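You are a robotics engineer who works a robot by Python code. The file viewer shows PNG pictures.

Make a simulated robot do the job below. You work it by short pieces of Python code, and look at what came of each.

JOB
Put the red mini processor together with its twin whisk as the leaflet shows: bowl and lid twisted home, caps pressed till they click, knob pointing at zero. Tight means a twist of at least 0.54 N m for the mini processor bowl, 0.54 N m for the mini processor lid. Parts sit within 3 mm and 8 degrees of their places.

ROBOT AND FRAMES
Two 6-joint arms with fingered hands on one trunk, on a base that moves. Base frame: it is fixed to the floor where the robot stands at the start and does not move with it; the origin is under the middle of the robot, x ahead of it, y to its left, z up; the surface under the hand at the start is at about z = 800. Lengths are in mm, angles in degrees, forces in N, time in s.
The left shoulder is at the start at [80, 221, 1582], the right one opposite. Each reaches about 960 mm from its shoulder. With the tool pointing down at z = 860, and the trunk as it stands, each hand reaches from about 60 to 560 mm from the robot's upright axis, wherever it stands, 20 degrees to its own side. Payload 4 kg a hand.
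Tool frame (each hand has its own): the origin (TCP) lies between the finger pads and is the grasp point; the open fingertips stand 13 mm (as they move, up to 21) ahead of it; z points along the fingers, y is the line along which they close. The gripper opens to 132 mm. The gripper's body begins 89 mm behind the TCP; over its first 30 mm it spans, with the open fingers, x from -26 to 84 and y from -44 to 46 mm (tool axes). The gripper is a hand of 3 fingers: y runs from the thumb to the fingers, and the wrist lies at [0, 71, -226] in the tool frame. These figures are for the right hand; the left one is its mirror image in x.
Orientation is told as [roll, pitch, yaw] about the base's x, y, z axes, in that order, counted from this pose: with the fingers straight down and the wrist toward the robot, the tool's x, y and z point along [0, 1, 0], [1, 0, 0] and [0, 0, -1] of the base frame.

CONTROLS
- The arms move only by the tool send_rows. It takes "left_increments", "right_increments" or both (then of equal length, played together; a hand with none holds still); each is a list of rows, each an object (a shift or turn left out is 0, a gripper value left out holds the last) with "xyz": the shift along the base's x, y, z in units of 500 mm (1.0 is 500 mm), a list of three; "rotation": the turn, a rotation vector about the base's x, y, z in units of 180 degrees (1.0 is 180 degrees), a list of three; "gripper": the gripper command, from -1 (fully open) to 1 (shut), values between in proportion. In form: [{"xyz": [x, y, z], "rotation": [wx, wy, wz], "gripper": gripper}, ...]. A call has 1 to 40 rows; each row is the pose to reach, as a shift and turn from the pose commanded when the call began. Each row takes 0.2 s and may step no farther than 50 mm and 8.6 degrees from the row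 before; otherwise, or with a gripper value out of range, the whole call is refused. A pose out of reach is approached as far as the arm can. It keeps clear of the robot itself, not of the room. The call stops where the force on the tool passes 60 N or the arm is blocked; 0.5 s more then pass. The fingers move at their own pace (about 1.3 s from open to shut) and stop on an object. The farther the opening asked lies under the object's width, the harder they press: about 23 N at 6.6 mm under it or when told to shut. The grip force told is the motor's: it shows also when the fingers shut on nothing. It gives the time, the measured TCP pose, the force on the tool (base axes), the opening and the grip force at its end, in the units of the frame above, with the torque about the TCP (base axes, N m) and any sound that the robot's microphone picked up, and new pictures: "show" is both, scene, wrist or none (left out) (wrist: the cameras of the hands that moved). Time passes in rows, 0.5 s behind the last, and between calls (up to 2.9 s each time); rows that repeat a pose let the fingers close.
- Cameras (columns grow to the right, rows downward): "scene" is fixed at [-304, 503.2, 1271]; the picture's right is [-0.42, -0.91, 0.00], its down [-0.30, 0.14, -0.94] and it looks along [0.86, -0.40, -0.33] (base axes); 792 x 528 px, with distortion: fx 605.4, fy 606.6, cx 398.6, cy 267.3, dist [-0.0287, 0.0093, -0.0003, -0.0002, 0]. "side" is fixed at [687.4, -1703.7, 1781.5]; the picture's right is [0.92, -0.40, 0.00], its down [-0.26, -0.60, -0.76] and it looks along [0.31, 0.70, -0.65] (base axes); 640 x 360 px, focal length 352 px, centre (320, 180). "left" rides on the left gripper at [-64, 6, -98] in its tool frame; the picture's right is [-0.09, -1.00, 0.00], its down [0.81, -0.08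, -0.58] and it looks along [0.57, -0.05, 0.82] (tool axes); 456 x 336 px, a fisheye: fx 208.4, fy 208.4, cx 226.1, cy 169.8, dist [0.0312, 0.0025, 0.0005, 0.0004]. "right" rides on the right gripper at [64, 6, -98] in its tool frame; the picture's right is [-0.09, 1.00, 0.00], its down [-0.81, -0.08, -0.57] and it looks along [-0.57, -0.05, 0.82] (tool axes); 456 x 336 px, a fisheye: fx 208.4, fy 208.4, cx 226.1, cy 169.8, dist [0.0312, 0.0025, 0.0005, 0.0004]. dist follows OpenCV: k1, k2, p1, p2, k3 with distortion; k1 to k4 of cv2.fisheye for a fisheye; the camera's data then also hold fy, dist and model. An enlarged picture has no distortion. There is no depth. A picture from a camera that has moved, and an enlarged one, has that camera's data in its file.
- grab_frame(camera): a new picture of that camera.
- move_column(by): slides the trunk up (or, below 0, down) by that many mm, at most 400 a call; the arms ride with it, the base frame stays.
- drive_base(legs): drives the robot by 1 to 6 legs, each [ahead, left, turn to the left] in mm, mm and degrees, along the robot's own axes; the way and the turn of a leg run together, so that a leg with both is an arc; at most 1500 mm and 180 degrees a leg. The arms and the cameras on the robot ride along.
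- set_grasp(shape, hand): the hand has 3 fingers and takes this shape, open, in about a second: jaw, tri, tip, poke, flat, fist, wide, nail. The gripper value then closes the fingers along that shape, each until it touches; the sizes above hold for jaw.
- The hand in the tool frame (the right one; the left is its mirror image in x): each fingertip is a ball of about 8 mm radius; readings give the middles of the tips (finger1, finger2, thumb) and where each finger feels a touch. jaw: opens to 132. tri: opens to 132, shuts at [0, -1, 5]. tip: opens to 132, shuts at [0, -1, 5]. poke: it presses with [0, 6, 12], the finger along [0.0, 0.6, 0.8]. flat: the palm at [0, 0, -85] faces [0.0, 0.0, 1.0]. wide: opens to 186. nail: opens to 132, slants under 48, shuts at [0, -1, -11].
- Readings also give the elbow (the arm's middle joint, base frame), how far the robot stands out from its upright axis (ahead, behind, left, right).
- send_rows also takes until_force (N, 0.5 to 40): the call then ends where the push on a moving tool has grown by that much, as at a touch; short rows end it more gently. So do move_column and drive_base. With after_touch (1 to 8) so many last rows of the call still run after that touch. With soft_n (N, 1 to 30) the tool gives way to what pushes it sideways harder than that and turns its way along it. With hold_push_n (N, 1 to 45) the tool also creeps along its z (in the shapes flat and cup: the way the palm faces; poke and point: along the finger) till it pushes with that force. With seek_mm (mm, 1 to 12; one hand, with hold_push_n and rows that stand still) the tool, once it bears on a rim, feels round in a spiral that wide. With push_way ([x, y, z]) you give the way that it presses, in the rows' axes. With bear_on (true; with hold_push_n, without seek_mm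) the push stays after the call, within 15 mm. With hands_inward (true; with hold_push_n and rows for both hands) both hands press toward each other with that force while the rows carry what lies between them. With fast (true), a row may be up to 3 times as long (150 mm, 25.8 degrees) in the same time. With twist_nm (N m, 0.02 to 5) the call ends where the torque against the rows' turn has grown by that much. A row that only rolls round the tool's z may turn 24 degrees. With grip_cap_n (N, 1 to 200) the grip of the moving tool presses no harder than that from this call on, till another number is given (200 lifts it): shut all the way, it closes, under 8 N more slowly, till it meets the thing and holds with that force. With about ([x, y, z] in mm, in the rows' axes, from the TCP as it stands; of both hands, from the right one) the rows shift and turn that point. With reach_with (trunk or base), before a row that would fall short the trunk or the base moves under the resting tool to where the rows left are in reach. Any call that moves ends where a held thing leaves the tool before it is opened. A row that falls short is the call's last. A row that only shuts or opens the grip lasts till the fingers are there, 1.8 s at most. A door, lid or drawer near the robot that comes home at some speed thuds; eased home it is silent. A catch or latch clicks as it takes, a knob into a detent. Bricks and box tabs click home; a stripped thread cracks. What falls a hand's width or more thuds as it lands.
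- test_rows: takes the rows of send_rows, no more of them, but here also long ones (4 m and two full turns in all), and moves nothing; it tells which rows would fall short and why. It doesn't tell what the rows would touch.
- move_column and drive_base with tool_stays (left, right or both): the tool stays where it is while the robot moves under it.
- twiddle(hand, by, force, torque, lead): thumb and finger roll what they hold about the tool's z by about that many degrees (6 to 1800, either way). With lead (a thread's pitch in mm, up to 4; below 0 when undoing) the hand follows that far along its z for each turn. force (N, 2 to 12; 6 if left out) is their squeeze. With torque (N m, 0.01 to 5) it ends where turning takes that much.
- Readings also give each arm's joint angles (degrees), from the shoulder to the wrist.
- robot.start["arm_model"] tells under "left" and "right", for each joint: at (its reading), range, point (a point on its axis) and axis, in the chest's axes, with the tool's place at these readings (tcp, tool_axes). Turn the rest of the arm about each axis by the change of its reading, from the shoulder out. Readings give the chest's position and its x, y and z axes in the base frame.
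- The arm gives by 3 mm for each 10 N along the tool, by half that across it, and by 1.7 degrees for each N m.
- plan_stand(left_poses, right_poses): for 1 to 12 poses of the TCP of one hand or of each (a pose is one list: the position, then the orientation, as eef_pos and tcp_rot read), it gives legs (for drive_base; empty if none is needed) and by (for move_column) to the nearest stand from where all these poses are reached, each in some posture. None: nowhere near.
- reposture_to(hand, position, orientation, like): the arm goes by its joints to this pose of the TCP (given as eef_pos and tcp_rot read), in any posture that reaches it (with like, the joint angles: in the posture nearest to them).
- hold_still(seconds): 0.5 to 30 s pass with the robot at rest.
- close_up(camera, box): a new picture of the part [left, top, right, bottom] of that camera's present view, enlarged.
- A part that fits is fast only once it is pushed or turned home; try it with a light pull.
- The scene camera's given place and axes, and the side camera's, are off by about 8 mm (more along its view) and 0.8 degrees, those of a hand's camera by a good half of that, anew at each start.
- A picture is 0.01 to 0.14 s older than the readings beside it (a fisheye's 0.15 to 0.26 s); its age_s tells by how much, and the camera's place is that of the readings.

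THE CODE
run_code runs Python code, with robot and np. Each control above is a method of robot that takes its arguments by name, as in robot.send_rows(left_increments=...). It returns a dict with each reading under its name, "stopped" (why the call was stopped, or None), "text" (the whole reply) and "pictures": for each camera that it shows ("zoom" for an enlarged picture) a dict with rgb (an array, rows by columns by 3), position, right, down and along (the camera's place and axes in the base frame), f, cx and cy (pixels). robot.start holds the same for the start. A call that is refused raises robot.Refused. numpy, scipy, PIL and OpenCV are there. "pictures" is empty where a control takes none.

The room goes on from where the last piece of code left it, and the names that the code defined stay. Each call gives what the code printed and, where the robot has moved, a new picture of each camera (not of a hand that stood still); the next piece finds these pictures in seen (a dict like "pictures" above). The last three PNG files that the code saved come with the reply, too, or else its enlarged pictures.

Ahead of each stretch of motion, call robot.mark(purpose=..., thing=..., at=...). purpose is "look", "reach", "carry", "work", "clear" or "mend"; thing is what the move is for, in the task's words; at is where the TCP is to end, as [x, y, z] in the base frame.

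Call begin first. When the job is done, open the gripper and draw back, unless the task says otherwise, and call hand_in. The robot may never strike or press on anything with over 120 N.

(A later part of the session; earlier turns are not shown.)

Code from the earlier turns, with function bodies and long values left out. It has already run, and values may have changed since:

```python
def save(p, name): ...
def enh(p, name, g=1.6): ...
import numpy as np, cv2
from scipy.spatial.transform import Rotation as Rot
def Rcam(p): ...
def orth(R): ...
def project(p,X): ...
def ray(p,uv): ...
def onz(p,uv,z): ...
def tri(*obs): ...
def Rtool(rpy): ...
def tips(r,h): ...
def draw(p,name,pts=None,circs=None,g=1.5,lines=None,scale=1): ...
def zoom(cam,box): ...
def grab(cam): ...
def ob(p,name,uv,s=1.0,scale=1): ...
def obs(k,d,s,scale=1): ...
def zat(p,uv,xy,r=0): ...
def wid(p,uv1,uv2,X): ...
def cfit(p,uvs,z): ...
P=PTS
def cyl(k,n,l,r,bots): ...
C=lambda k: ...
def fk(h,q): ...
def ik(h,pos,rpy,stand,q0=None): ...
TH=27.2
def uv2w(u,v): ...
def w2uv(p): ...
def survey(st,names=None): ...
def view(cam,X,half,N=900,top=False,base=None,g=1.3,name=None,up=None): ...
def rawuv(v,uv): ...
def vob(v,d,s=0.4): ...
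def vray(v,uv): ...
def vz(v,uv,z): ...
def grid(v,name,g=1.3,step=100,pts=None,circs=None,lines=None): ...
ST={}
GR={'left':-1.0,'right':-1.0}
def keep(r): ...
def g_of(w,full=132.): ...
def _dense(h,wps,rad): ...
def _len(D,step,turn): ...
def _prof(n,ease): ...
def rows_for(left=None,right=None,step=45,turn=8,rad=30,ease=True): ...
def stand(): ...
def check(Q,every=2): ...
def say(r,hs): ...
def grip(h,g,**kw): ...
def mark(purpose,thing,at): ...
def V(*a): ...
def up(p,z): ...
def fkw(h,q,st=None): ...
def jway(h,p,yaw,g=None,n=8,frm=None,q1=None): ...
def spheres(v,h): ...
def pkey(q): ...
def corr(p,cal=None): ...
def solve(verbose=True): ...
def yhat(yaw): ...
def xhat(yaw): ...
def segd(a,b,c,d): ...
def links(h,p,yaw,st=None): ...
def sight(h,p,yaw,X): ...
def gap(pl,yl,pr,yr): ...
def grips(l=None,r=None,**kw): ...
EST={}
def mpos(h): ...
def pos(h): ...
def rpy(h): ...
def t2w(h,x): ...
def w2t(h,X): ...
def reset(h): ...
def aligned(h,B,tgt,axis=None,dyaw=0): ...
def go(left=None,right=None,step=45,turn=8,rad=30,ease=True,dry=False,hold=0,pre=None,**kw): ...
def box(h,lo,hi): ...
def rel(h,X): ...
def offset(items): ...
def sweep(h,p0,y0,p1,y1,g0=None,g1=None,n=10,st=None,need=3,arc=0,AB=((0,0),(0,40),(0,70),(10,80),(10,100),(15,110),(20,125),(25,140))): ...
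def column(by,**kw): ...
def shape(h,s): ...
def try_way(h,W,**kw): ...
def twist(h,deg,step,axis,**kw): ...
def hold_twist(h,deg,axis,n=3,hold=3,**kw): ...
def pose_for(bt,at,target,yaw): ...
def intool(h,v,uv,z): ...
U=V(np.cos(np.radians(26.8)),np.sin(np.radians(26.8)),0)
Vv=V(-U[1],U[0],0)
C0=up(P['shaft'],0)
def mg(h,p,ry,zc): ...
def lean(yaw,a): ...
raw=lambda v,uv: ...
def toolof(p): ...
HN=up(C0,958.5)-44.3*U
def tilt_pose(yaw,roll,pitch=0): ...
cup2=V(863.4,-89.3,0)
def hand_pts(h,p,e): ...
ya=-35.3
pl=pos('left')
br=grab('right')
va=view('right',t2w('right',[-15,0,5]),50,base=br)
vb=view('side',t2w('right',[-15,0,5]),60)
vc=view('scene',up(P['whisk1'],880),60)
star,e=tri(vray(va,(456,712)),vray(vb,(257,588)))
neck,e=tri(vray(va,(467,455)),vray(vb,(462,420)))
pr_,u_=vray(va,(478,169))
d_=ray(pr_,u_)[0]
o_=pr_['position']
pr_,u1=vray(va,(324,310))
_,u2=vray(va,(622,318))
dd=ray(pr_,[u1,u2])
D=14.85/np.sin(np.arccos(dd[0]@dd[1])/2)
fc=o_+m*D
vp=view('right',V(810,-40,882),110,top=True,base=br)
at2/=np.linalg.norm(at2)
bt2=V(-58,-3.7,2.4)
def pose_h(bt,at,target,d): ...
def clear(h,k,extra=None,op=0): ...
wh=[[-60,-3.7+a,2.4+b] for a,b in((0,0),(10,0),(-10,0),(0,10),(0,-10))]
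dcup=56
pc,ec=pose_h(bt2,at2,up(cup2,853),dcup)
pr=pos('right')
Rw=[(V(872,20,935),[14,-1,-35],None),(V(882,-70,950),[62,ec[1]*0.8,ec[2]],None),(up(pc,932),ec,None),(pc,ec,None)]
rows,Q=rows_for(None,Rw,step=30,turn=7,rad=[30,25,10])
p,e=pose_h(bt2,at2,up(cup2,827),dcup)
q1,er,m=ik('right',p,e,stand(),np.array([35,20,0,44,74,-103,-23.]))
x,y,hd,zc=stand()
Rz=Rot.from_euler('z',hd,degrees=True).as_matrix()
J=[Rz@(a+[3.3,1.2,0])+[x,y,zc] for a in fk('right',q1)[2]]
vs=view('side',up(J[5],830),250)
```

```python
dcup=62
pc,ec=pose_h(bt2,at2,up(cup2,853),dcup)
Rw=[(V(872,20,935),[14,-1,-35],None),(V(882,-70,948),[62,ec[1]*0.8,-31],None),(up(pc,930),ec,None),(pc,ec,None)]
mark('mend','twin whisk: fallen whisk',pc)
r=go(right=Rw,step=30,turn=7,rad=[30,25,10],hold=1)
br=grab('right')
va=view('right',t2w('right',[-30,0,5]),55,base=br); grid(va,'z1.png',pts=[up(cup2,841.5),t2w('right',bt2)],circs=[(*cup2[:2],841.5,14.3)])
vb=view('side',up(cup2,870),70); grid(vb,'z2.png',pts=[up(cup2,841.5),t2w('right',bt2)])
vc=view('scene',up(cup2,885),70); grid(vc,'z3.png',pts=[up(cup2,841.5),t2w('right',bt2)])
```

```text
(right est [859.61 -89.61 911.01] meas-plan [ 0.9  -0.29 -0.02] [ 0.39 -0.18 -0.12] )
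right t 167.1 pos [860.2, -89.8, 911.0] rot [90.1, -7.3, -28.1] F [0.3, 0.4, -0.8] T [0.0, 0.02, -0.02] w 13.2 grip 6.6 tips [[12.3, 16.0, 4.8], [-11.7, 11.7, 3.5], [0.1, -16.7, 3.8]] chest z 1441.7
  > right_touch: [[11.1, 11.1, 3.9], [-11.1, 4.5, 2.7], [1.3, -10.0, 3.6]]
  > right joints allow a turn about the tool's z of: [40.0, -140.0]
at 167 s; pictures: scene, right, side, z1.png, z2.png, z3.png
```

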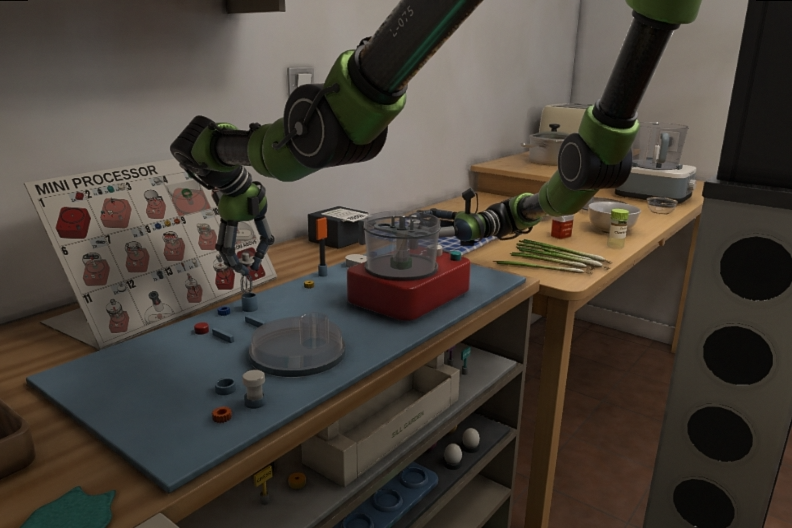

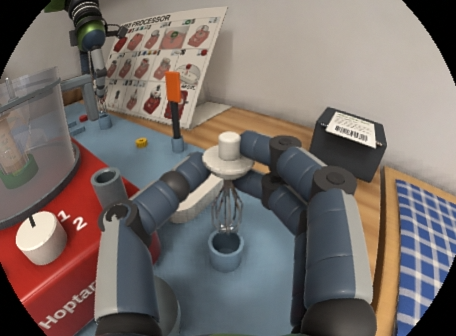

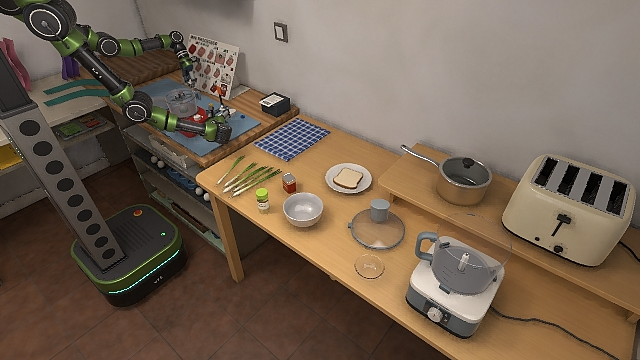

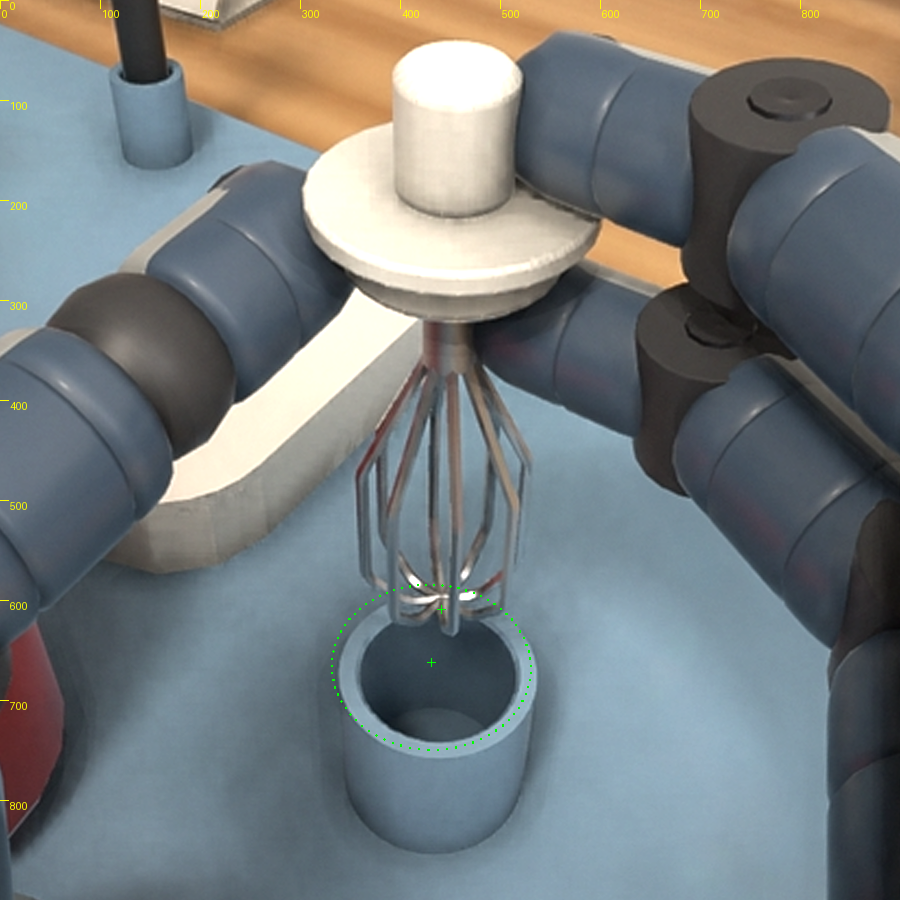

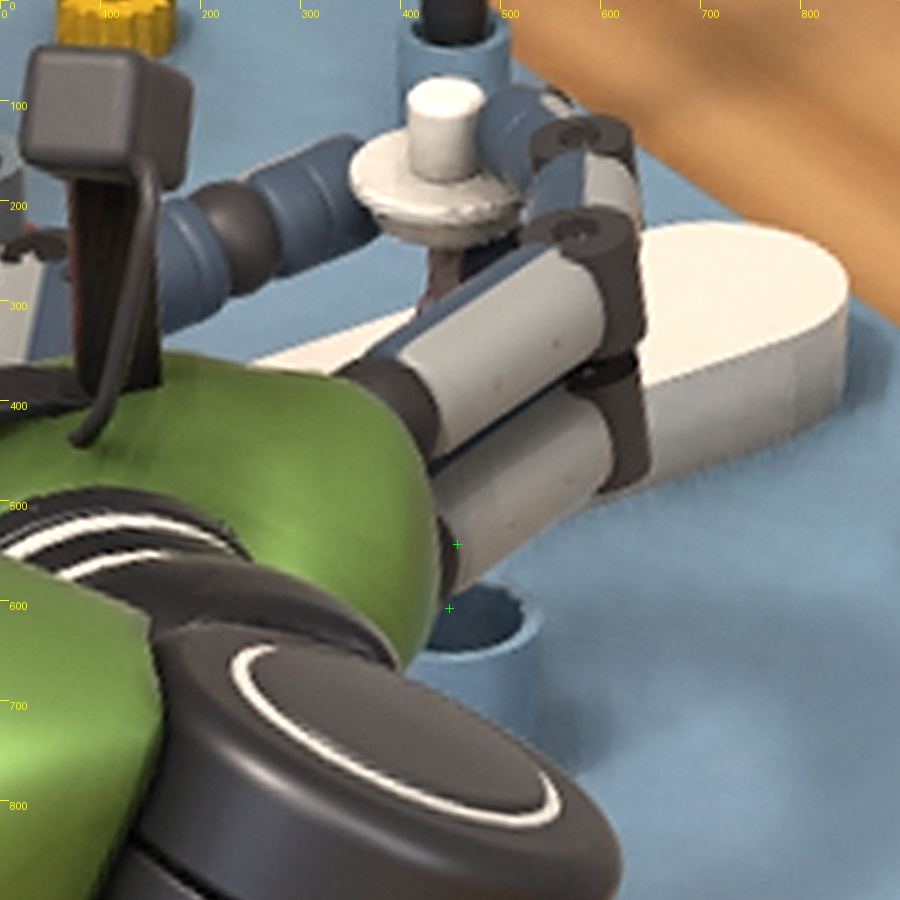

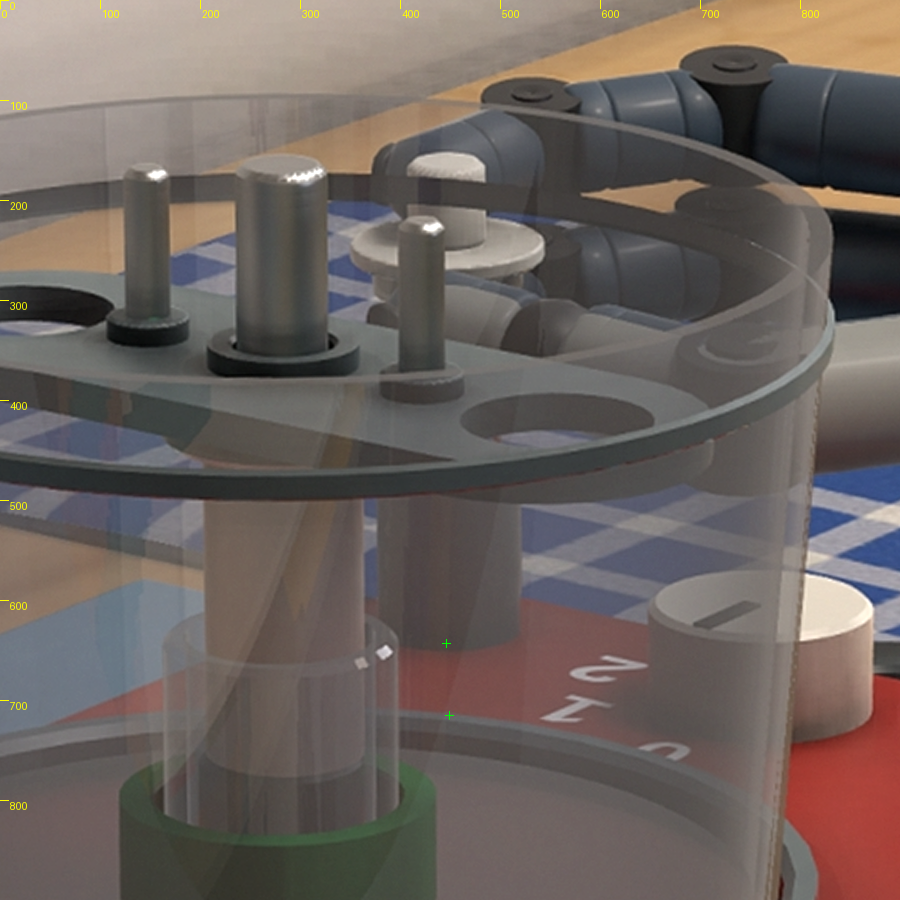

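```python
top,e=tri(vray(va,(458,73)),vray(vc,(447,162)),vray(vb,(447,93))); print(top,e)
cu,e=tri(vray(va,(438,672)),vray(vb,(450,617))); print('cup',cu,e, vz(va,(438,672),840))
for z in(851,852,853,854): s_=vz(va,(446,600),z); print(s_,np.linalg.norm(s_-top))
```

```text
[863.36 -88.82 931.61] [0.5 0.3 0.6]
cup [863.44 -90.94 840.94] [0.2 0.2] [863.95 -90.31 840.  ]
[866.8  -86.77 851.  ] 80.7079118126193
[866.39 -87.45 852.  ] 79.67784696078789
[865.98 -88.13 853.  ] 78.65505151512009
[865.56 -88.81 854.  ] 77.63981276878451
at 167 s; pictures: none, as the robot has not moved
```

```python
p1=pos('right')+[-1.2,-0.6,0]
mark('mend','twin whisk: fallen whisk',up(p1,885))
r=go(right=[(up(p1,904),None,None),(up(p1,885),None,None)],step=5,rad=2,ease=False,until_force=3)
br=grab('right')
va=view('right',t2w('right',[-30,0,5]),55,base=br); grid(va,'z1.png')
vb=view('side',up(P['sleeve'],870),90); grid(vb,'z2.png')
vc=view('scene',up(P['sleeve'],875),70); grid(vc,'z3.png',pts=[P['sleeve']],circs=[(*P['sleeve'],24)])
```

```text
(right est [858.51 -89.89 884.83] meas-plan [ 0.29  0.91 -0.5 ] [ 0.15 -0.11 -0.08] )
right t 168.8 pos [858.7, -89.3, 884.5] rot [90.0, -7.3, -28.1] F [1.3, -0.3, 0.3] T [-0.01, -0.03, -0.02] w 13.2 grip 5.2 tips [[12.3, 16.0, 4.8], [-11.7, 11.7, 3.5], [0.1, -16.7, 3.8]] chest z 1441.7
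  > right_touch: [[9.6, 11.6, 4.8], [-11.3, 5.1, 4.2], [2.9, -9.9, 3.5]]
  > right joints allow a turn about the tool's z of: [10.0, -140.0]
at 169 s; pictures: scene, right, side, z1.png, z2.png, z3.png
```

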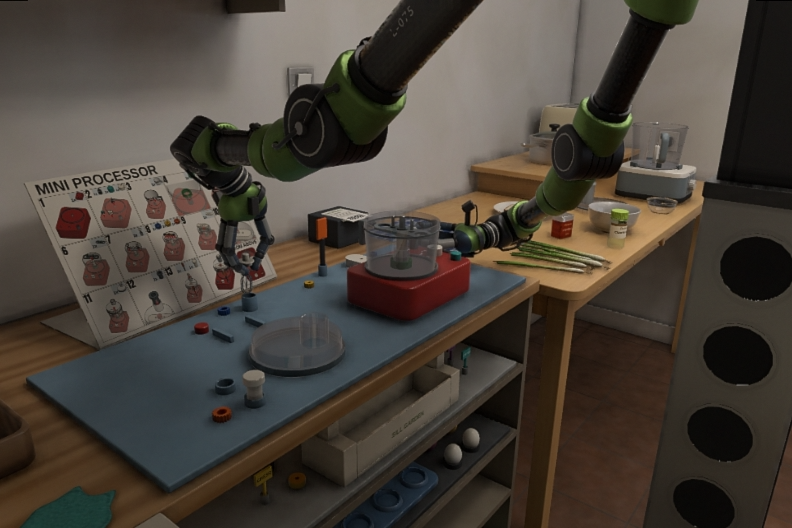

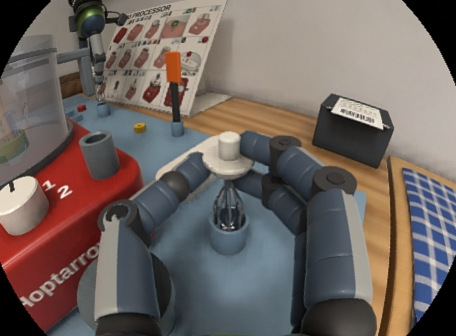

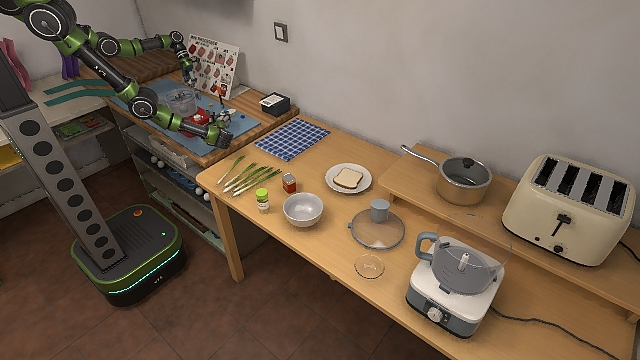

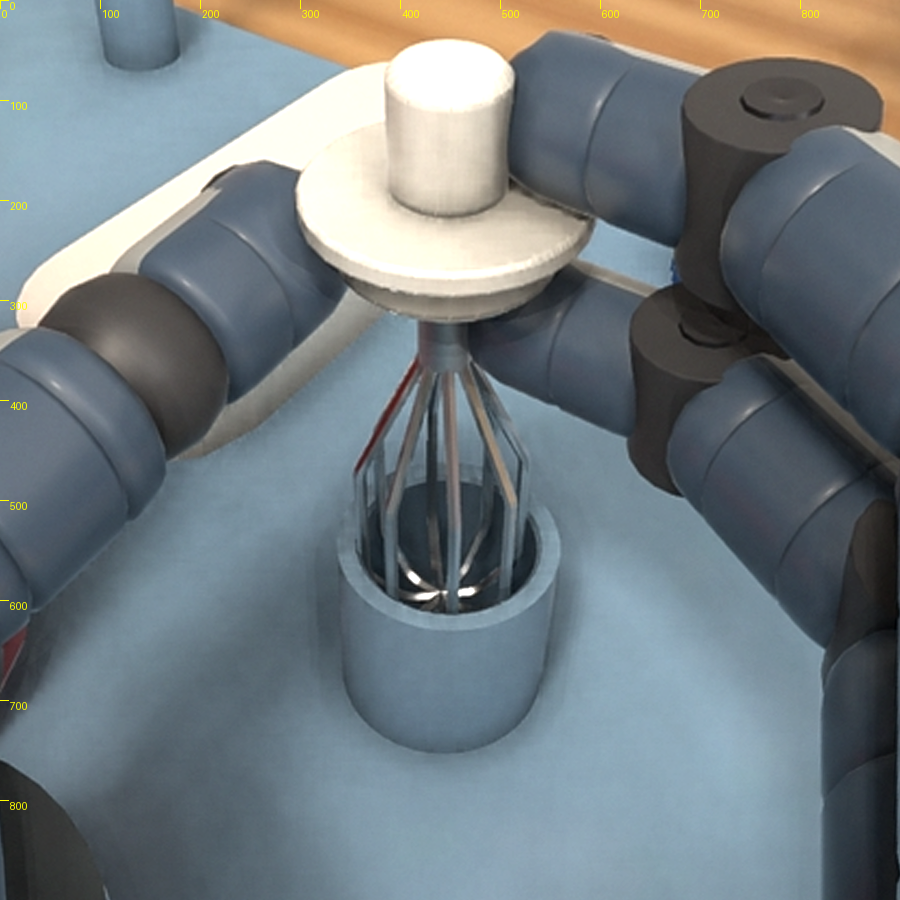

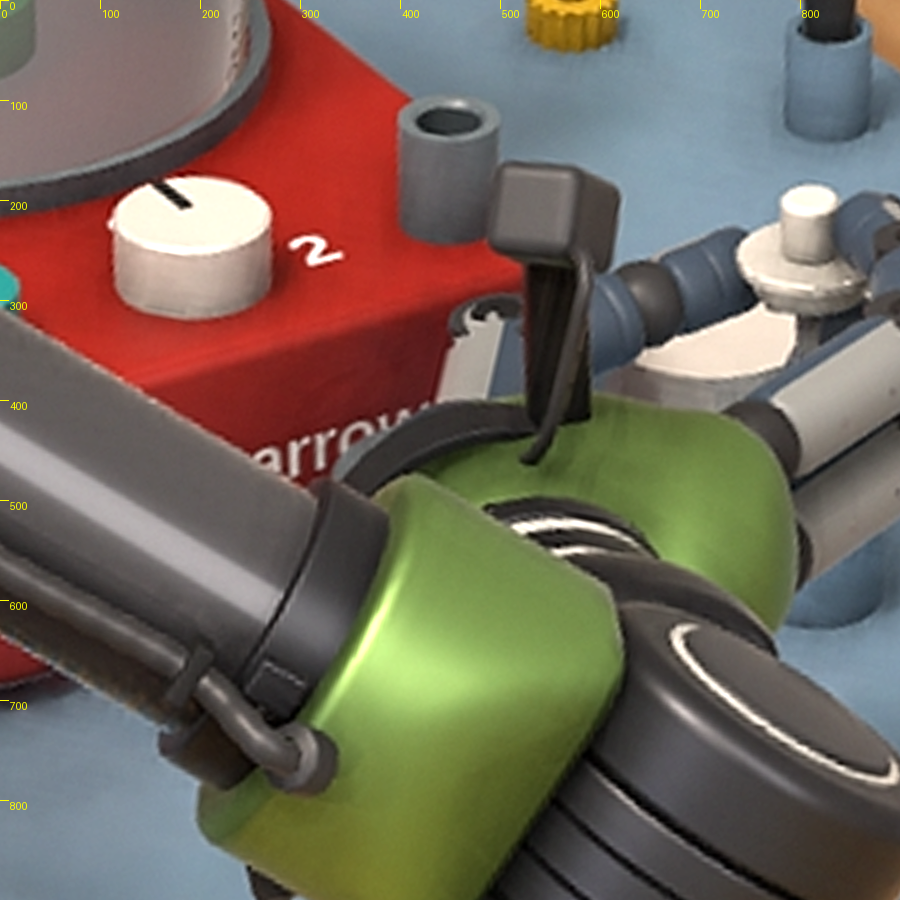

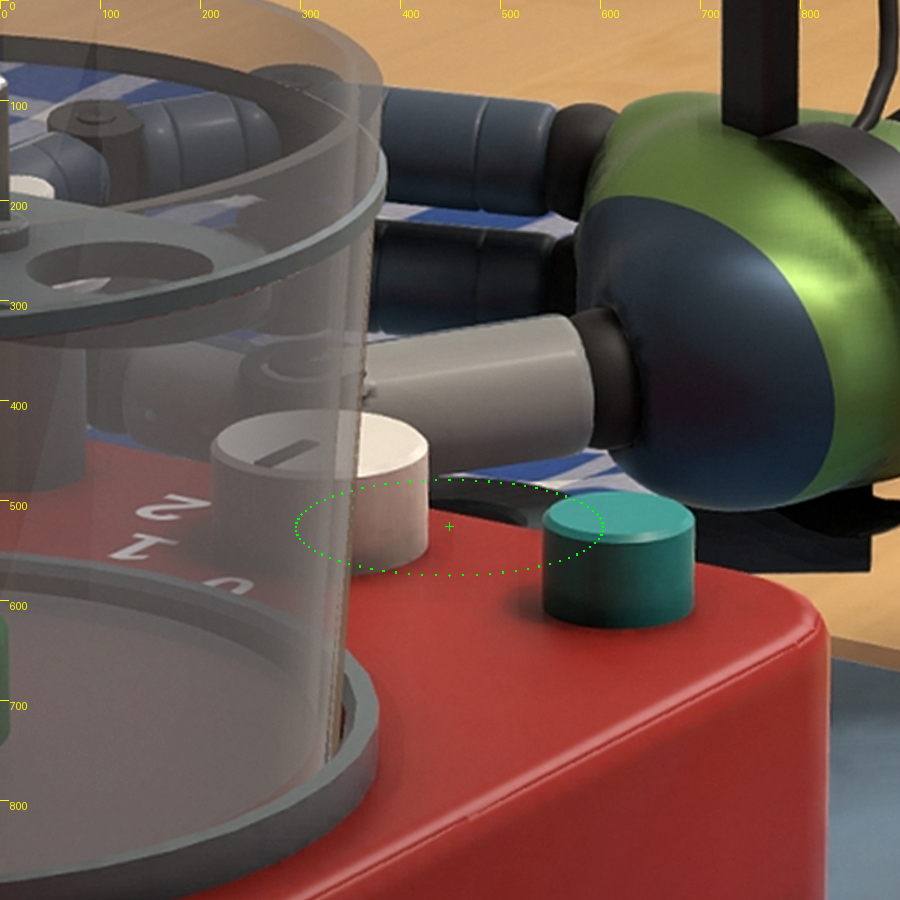

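```python
p1=pos('right')+Rtool(rpy('right'))@V(0,4,0)
mark('mend','twin whisk: fallen whisk',p1)
rows=[dict(xyz=((p1-pos('right'))*f/500).tolist(),gripper=g_of(w)) for f,w in((0.3,20),(0.6,28),(1,36),(1,44),(1,44))]
r=keep(robot.send_rows(right_increments=rows)); EST['right']=p1; GR['right']=g_of(44); say(r,['right'])
br=grab('right')
va=view('right',t2w('right',[-30,0,5]),55,base=br); grid(va,'z1.png',pts=[up(cup2,889)])
```

```text
right t 170.4 pos [860.6, -91.6, 885.1] rot [89.9, -7.2, -28.1] F [-0.3, 1.0, 0.4] T [0.04, -0.03, 0.02] w 42.9 grip 0.2 tips [[12.4, 30.2, 6.4], [-12.2, 30.1, 5.1], [-0.6, -30.6, 4.0]] chest z 1441.7
  > left_mean force: [-0.28, -0.62, 0.02]
  > right_mean force: [-0.3, -0.05, -0.24]
  > right joints allow a turn about the tool's z of: [10.0, -140.0]
at 170 s; pictures: scene, right, side, z1.png
```

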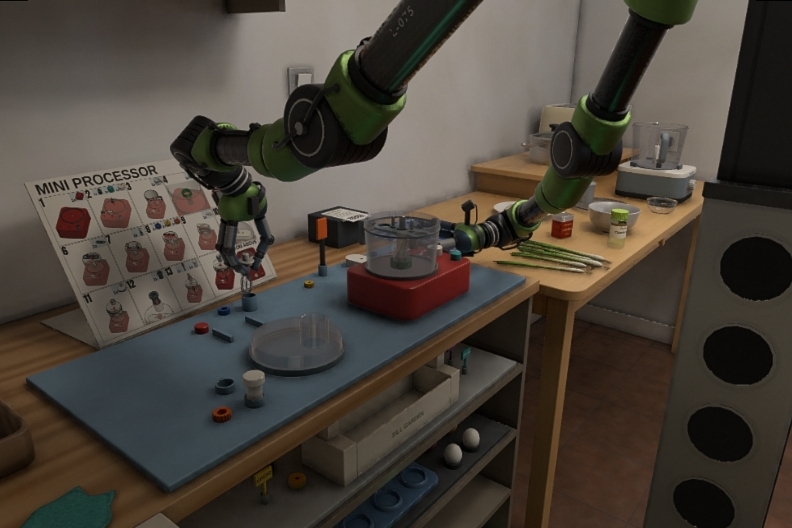

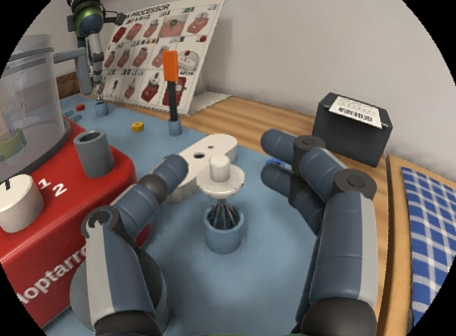

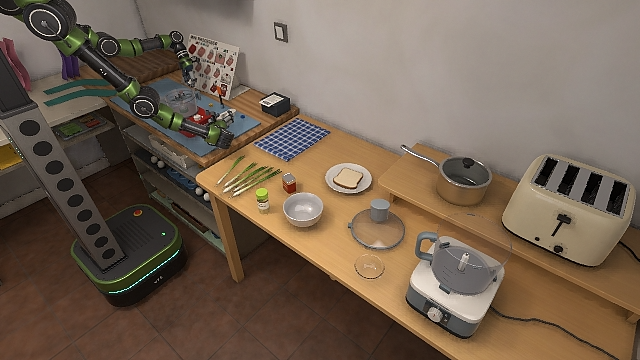

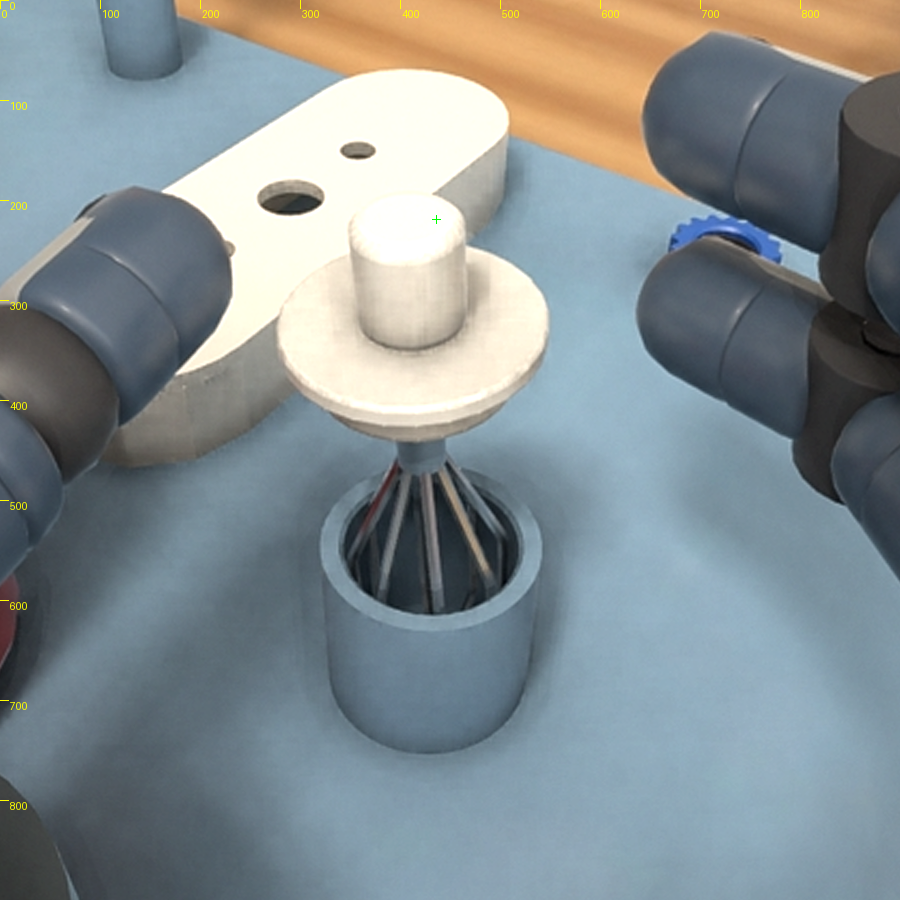

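```python
yl=TH+80; yr=TH-100
W2=up(vz(va,(407,228),889),0); print(W2)
pl=pos('left'); pr=pos('right')
hl=up(HN,1040)-2.0*yhat(yl)
Lw=[(up(pl,935),None,None),(V(705,200,1050),yl,None),(up(hl,1052)+[5,45,0],yl,None),(hl,yl,None)]
Rw=[(up(pr,915),[84,-6,-30],None),(up(W2,925),[45,-2,-50],None),(up(W2,915),[4,0,yr],None),(up(W2,905),yr,g_of(42))]
rows,Q=rows_for(Lw,Rw,step=24,turn=7.5,rad=[20,40,20])
for a,k in zip(Q['left'],Q['right']): print(np.round(a[:3]),round(np.hypot(*(a[:2]-C0[:2]))),np.round(k[:6]),clear('right',k,op=8))
go(left=Lw,right=Rw,step=24,turn=7.5,rad=[20,40,20],dry=True)
```

```text
[859.96 -89.41   0.  ]
[766. 304. 912.] 290 [862. -92. 896.  88.  -7. -29.] {'spat': 180, 'handle': 144, 'bowl': 89, 'base': 16, 'holder': 25, 'sleeve': 7}
[764. 301. 934.] 286 [862. -92. 909.  83.  -6. -31.] {'spat': 178, 'handle': 141, 'bowl': 87, 'base': 21, 'holder': 25, 'sleeve': 27}
[757. 289. 952.] 272 [862. -91. 914.  78.  -5. -33.] {'spat': 176, 'handle': 139, 'bowl': 83, 'base': 25, 'holder': 25, 'sleeve': 41}
[749. 274. 968.] 256 [861. -91. 917.  73.  -5. -36.] {'spat': 174, 'handle': 136, 'bowl': 80, 'base': 29, 'holder': 23, 'sleeve': 50}
[740. 260. 984.] 241 [861. -91. 919.  68.  -4. -38.] {'spat': 172, 'handle': 134, 'bowl': 77, 'base': 32, 'holder': 22, 'sleeve': 56}
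[732. 246. 999.] 225 [861. -90. 921.  62.  -4. -41.] {'spat': 171, 'handle': 132, 'bowl': 75, 'base': 34, 'holder': 22, 'sleeve': 61}
[ 724.  232. 1015.] 209 [861. -90. 922.  57.  -3. -44.] {'spat': 169, 'handle': 130, 'bowl': 73, 'base': 35, 'holder': 23, 'sleeve': 64}
[ 715.  217. 1030.] 193 [860. -90. 922.  52.  -3. -46.] {'spat': 168, 'handle': 126, 'bowl': 71, 'base': 36, 'holder': 24, 'sleeve': 67}
[ 707.  199. 1042.] 175 [860. -90. 922.  47.  -2. -49.] {'spat': 166, 'handle': 123, 'bowl': 69, 'base': 37, 'holder': 25, 'sleeve': 69}
[ 698.  179. 1049.] 154 [860. -90. 922.  42.  -2. -52.] {'spat': 165, 'handle': 121, 'bowl': 67, 'base': 38, 'holder': 26, 'sleeve': 71}
[ 690.  158. 1051.] 132 [860. -90. 922.  37.  -2. -55.] {'spat': 164, 'handle': 119, 'bowl': 66, 'base': 38, 'holder': 28, 'sleeve': 68}
[ 683.  136. 1051.] 111 [860. -89. 921.  32.  -1. -57.] {'spat': 162, 'handle': 117, 'bowl': 66, 'base': 38, 'holder': 30, 'sleeve': 66}
[ 676.  115. 1051.] 90 [860. -89. 920.  27.  -1. -60.] {'spat': 159, 'handle': 117, 'bowl': 67, 'base': 38, 'holder': 31, 'sleeve': 63}
[ 668.   93. 1051.] 70 [860. -89. 919.  21.  -1. -63.] {'spat': 156, 'handle': 116, 'bowl': 69, 'base': 37, 'holder': 33, 'sleeve': 61}
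[ 661.   72. 1052.] 53 [860. -89. 918.  16.  -1. -66.] {'spat': 153, 'handle': 115, 'bowl': 70, 'base': 37, 'holder': 35, 'sleeve': 58}
[ 654.   50. 1051.] 41 [860. -89. 916.  11.  -0. -69.] {'spat': 148, 'handle': 115, 'bowl': 73, 'base': 37, 'holder': 36, 'sleeve': 56}
[ 650.   28. 1046.] 36 [860. -89. 914.   6.  -0. -71.] {'spat': 144, 'handle': 115, 'bowl': 78, 'base': 36, 'holder': 38, 'sleeve': 54}
[ 649.   11. 1042.] 41 [860. -89. 910.   2.  -0. -73.] {'spat': 142, 'handle': 115, 'bowl': 82, 'base': 34, 'holder': 38, 'sleeve': 51}
[ 648.    4. 1040.] 45 [860. -89. 905.   0.   0. -73.] {'spat': 140, 'handle': 116, 'bowl': 83, 'base': 32, 'holder': 37, 'sleeve': 48}
left rows 19 joint margins [26, 19, 13, 9, 6, 5, 7, 8, 11, 13, 13] end q [ -35.   20.    0.  104.   37. -102.  131.]
right rows 19 joint margins [11, 14, 19, 22, 23, 22, 20, 17, 15, 13, 13] end q [  17.   23.    0.   77.   41. -102.   91.]
every row is in reach
left
at 170 s; pictures: scene, side
```

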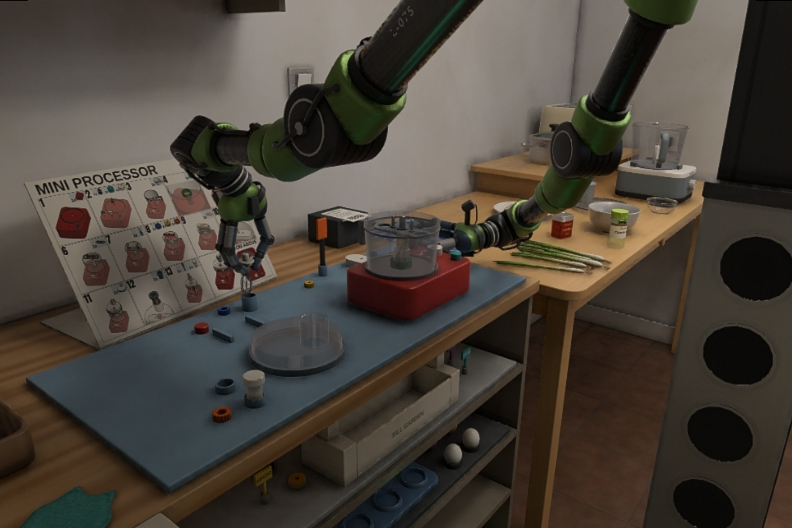

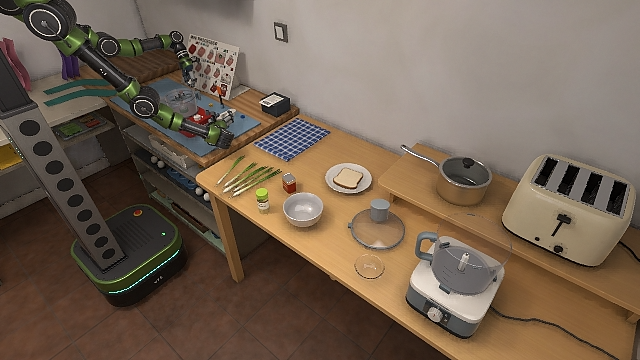

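```python
print(gap(hl,yl,up(W2,905),yr), gap(up(hl,977),yl,up(W2,880),yr))
mark('carry','twin whisk: whisk',hl)
r=go(left=Lw,right=Rw,step=24,turn=7.5,rad=[20,40,20],hold=2)
bl=grab('left'); br=grab('right')
v3=view('left',up(HN,1005),50,base=bl); grid(v3,'z3.png',pts=[HN,t2w('left',[0,2,55])],circs=[(*HN,12.35)])
v2=view('scene',up(HN,1000),65); grid(v2,'z2.png',pts=[HN,t2w('left',[0,2,55])])
v1=view('side',up(HN,1000),65); grid(v1,'z1.png',pts=[HN,t2w('left',[0,2,55])])
```

```text
99 100
  (left est [ 647.4     3.7  1040.07] meas-plan [-0.77 -0.16  0.2 ] [ 0.  -0.1  0.2] )
  (right est [859.56 -89.65 905.45] meas-plan [-1.16 -0.69  1.3 ] [0.2 0.1 0.1] )
left t 175.5 pos [646.9, 3.6, 1040.2] rot [0.0, -0.1, 107.4] F [0.4, -0.1, -0.1] T [0.01, -0.03, 0.01] w 11.1 grip 0.6 tips [[-12.3, 13.1, 4.8], [11.7, 13.6, 5.2], [0.1, -13.5, 3.9]] chest z 1441.6
right t 175.5 pos [858.8, -90.1, 906.3] rot [0.2, 0.1, -72.7] F [-0.6, -0.3, 0.7] T [-0.03, 0.05, -0.02] w 41.5 grip 0.0 tips [[12.4, 28.8, 6.2], [-11.8, 28.9, 4.9], [-0.3, -29.5, 3.8]] chest z 1441.6
  > left_mean force: [0.05, -0.14, -0.18]
  > right_mean force: [0.23, 0.14, -0.1]
  > left joints allow a turn about the tool's z of: [20.0, -40.0]
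  > right joints allow a turn about the tool's z of: [80.0, -20.0]
at 175 s; pictures: scene, right, left, side, z3.png, z2.png, z1.png
```

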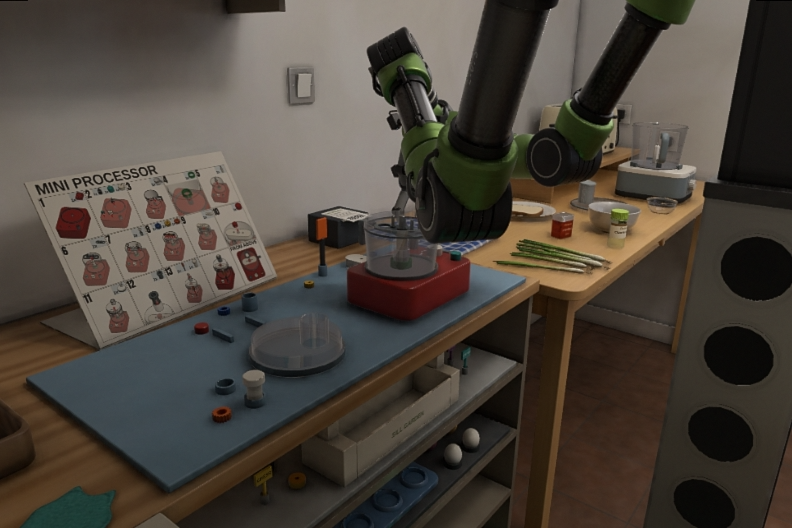

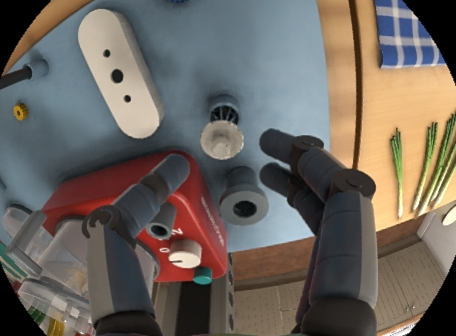

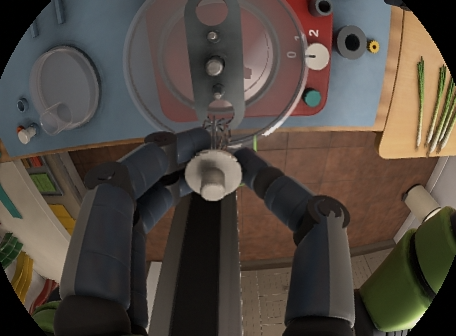

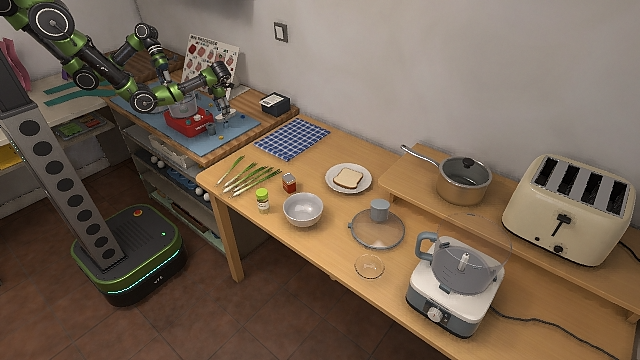

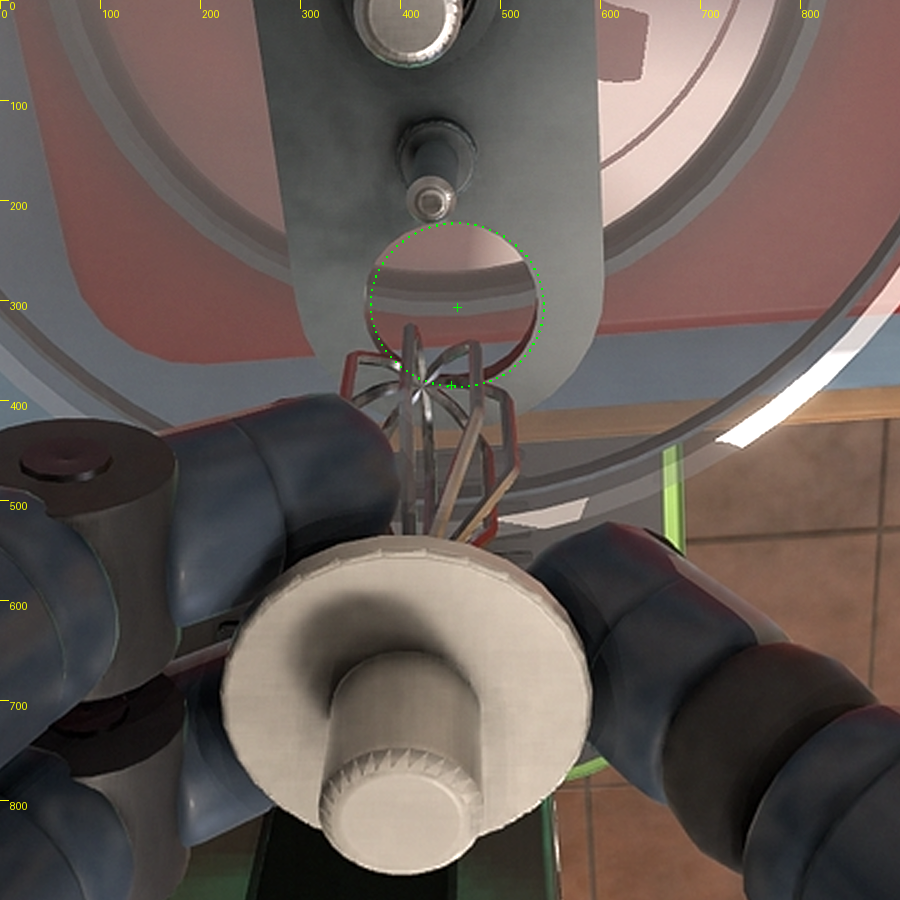

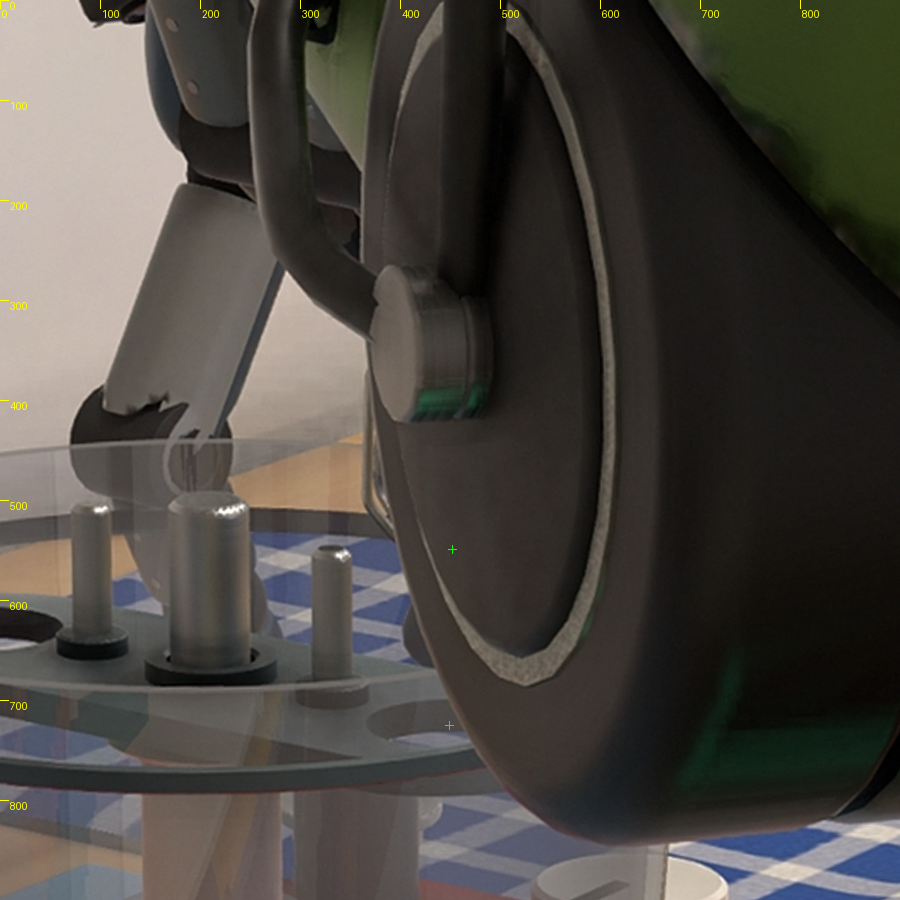

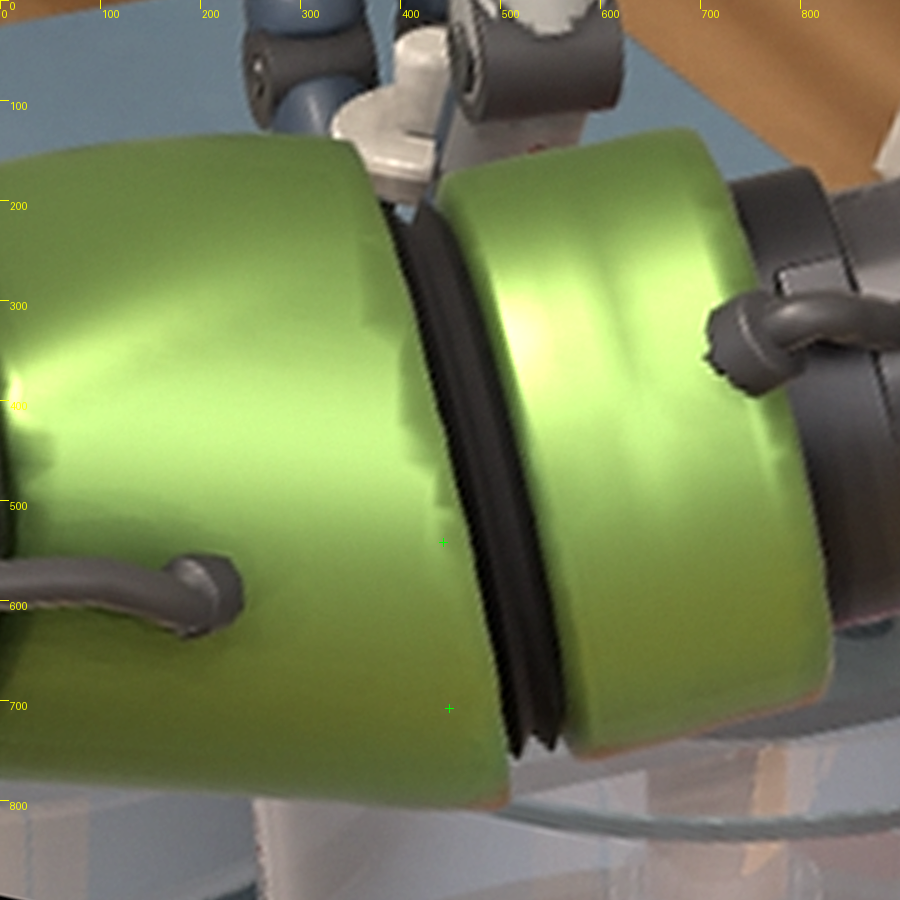

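```python
zt=pos('left')[2]
hole=vz(v3,(452,307.5),958.7); st_=vz(v3,(423,387),zt-53.3); tp=vz(v3,(401,819),zt+22.7); fl=vz(v3,(406,694),zt+10.2)
print(hole,st_,tp,fl,np.linalg.norm(tp-st_))
Rt=Rtool(rpy('left'))
print('foot-hole (tool)',Rt.T@(st_-hole),'flange-hole',Rt.T@(fl-hole),'top-hole',Rt.T@(tp-hole), 'flange in tool',Rt.T@(fl-pos('left')))
print(wid(v3['raw'],rawuv(v3,(221,694))[0],rawuv(v3,(592,694))[0],fl))
vr=view('right',up(W2,876.5),35,top=True,base=br); grid(vr,'z1.png',pts=[up(W2,889)],circs=[(*W2[:2],876.5,14.85)])
vs=view('side',up(W2,876),50); grid(vs,'z2.png',pts=[up(W2,889)])
```

```text
[646.87   6.39 958.7 ] [645.44   9.02 986.77] [ 644.82    7.04 1062.77] [ 646.36    7.96 1050.27] 76.02818692184216
foot-hole (tool) [  0.59   2.95 -28.07] flange-hole [  0.01   1.7  -91.57] top-hole [   1.76    1.29 -104.07] flange in tool [ -0.27   4.38 -10.2 ]
29.4
at 175 s; pictures: z1.png, z2.png
```

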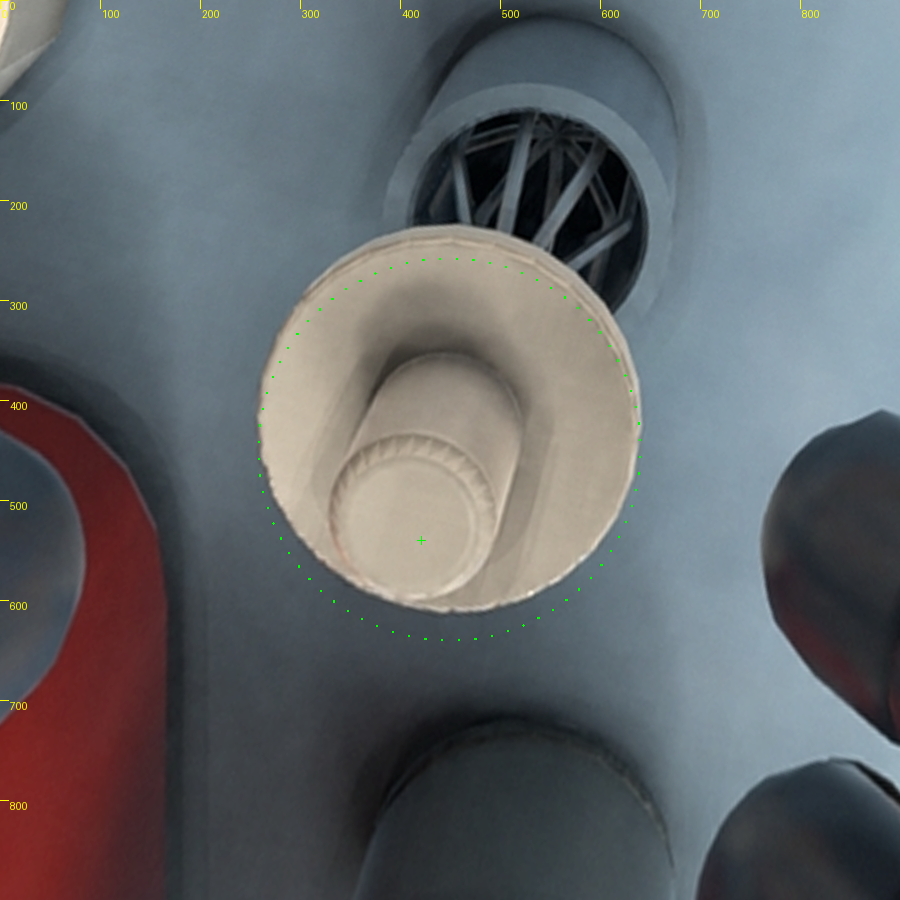

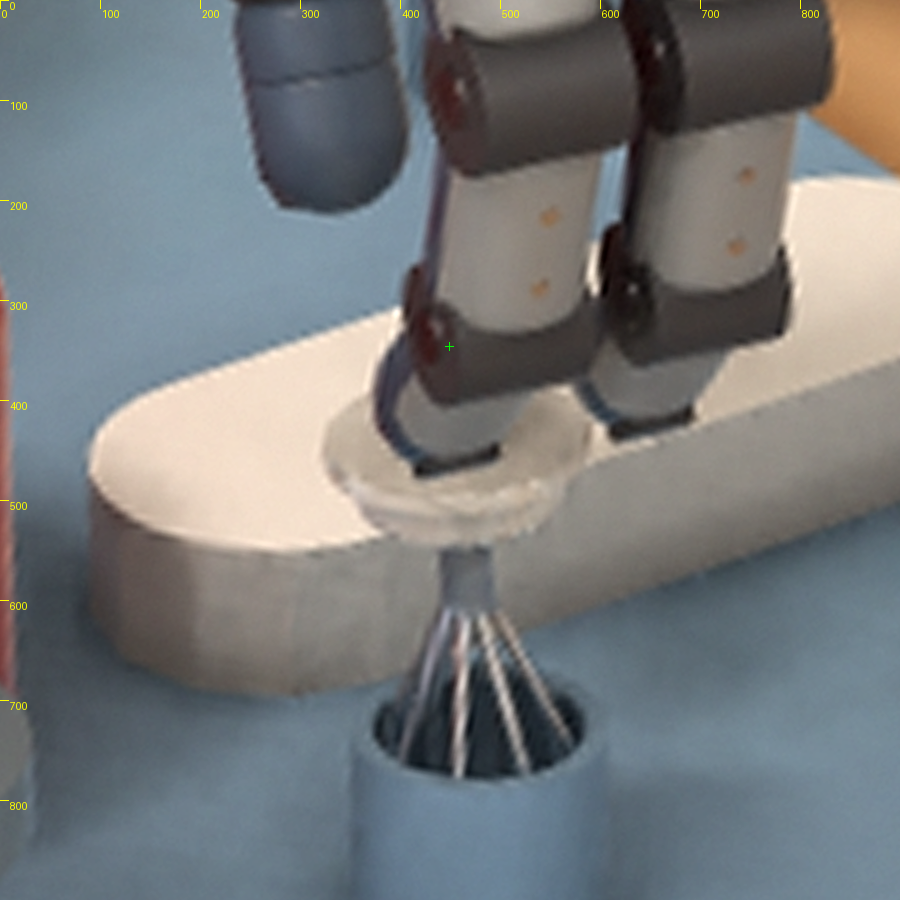

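```python
p1=pos('left')+Rt@V(-0.5,-2.6,0)
F2=vz(vr,(450,420),876.3); tr=up(F2,868)-2.0*yhat(yr); print(F2,tr)
mark('carry','twin whisk: whisk',up(p1,998))
r=go(left=[(up(p1,1028),None,None),(up(p1,998),None,None)],right=[(up(tr,895),yr,None),(tr,yr,None)],step=7,rad=4)
bl=grab('left'); br=grab('right')
v3=view('left',up(HN,975),45,base=bl); grid(v3,'z3.png',pts=[HN],circs=[(*HN,12.35)])
v2=view('scene',up(HN,975),65); grid(v2,'z2.png',pts=[HN])
vr=view('right',up(F2,870),45,base=br); grid(vr,'z1.png')
```

```text
[861.92 -88.41 876.3 ] [861.33 -86.5  868.  ]
  (left est [648.53   1.59 998.11] meas-plan [-0.35  0.63  0.3 ] [ 0.   -0.06  0.13] )
  (right est [861.7  -86.36 867.79] meas-plan [ 1.07  0.4  -0.6 ] [0.2 0.1 0.1] )
left t 177.8 pos [648.3, 2.0, 998.3] rot [0.0, -0.1, 107.4] F [-0.5, -0.1, -0.1] T [-0.01, -0.01, -0.01] w 11.1 grip 0.4 tips [[-12.3, 13.1, 4.8], [11.7, 13.6, 5.2], [0.1, -13.5, 3.9]] chest z 1441.6
right t 177.8 pos [862.4, -86.1, 867.4] rot [0.2, 0.1, -72.7] F [-0.5, 0.0, -0.1] T [0.0, 0.01, -0.02] w 41.5 grip 0.0 tips [[12.4, 28.8, 6.2], [-11.8, 28.9, 4.9], [-0.3, -29.5, 3.8]] chest z 1441.6
  > left joints allow a turn about the tool's z of: [30.0, -40.0]
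  > right joints allow a turn about the tool's z of: [80.0, -30.0]
at 178 s; pictures: scene, right, left, side, z3.png, z2.png, z1.png
```

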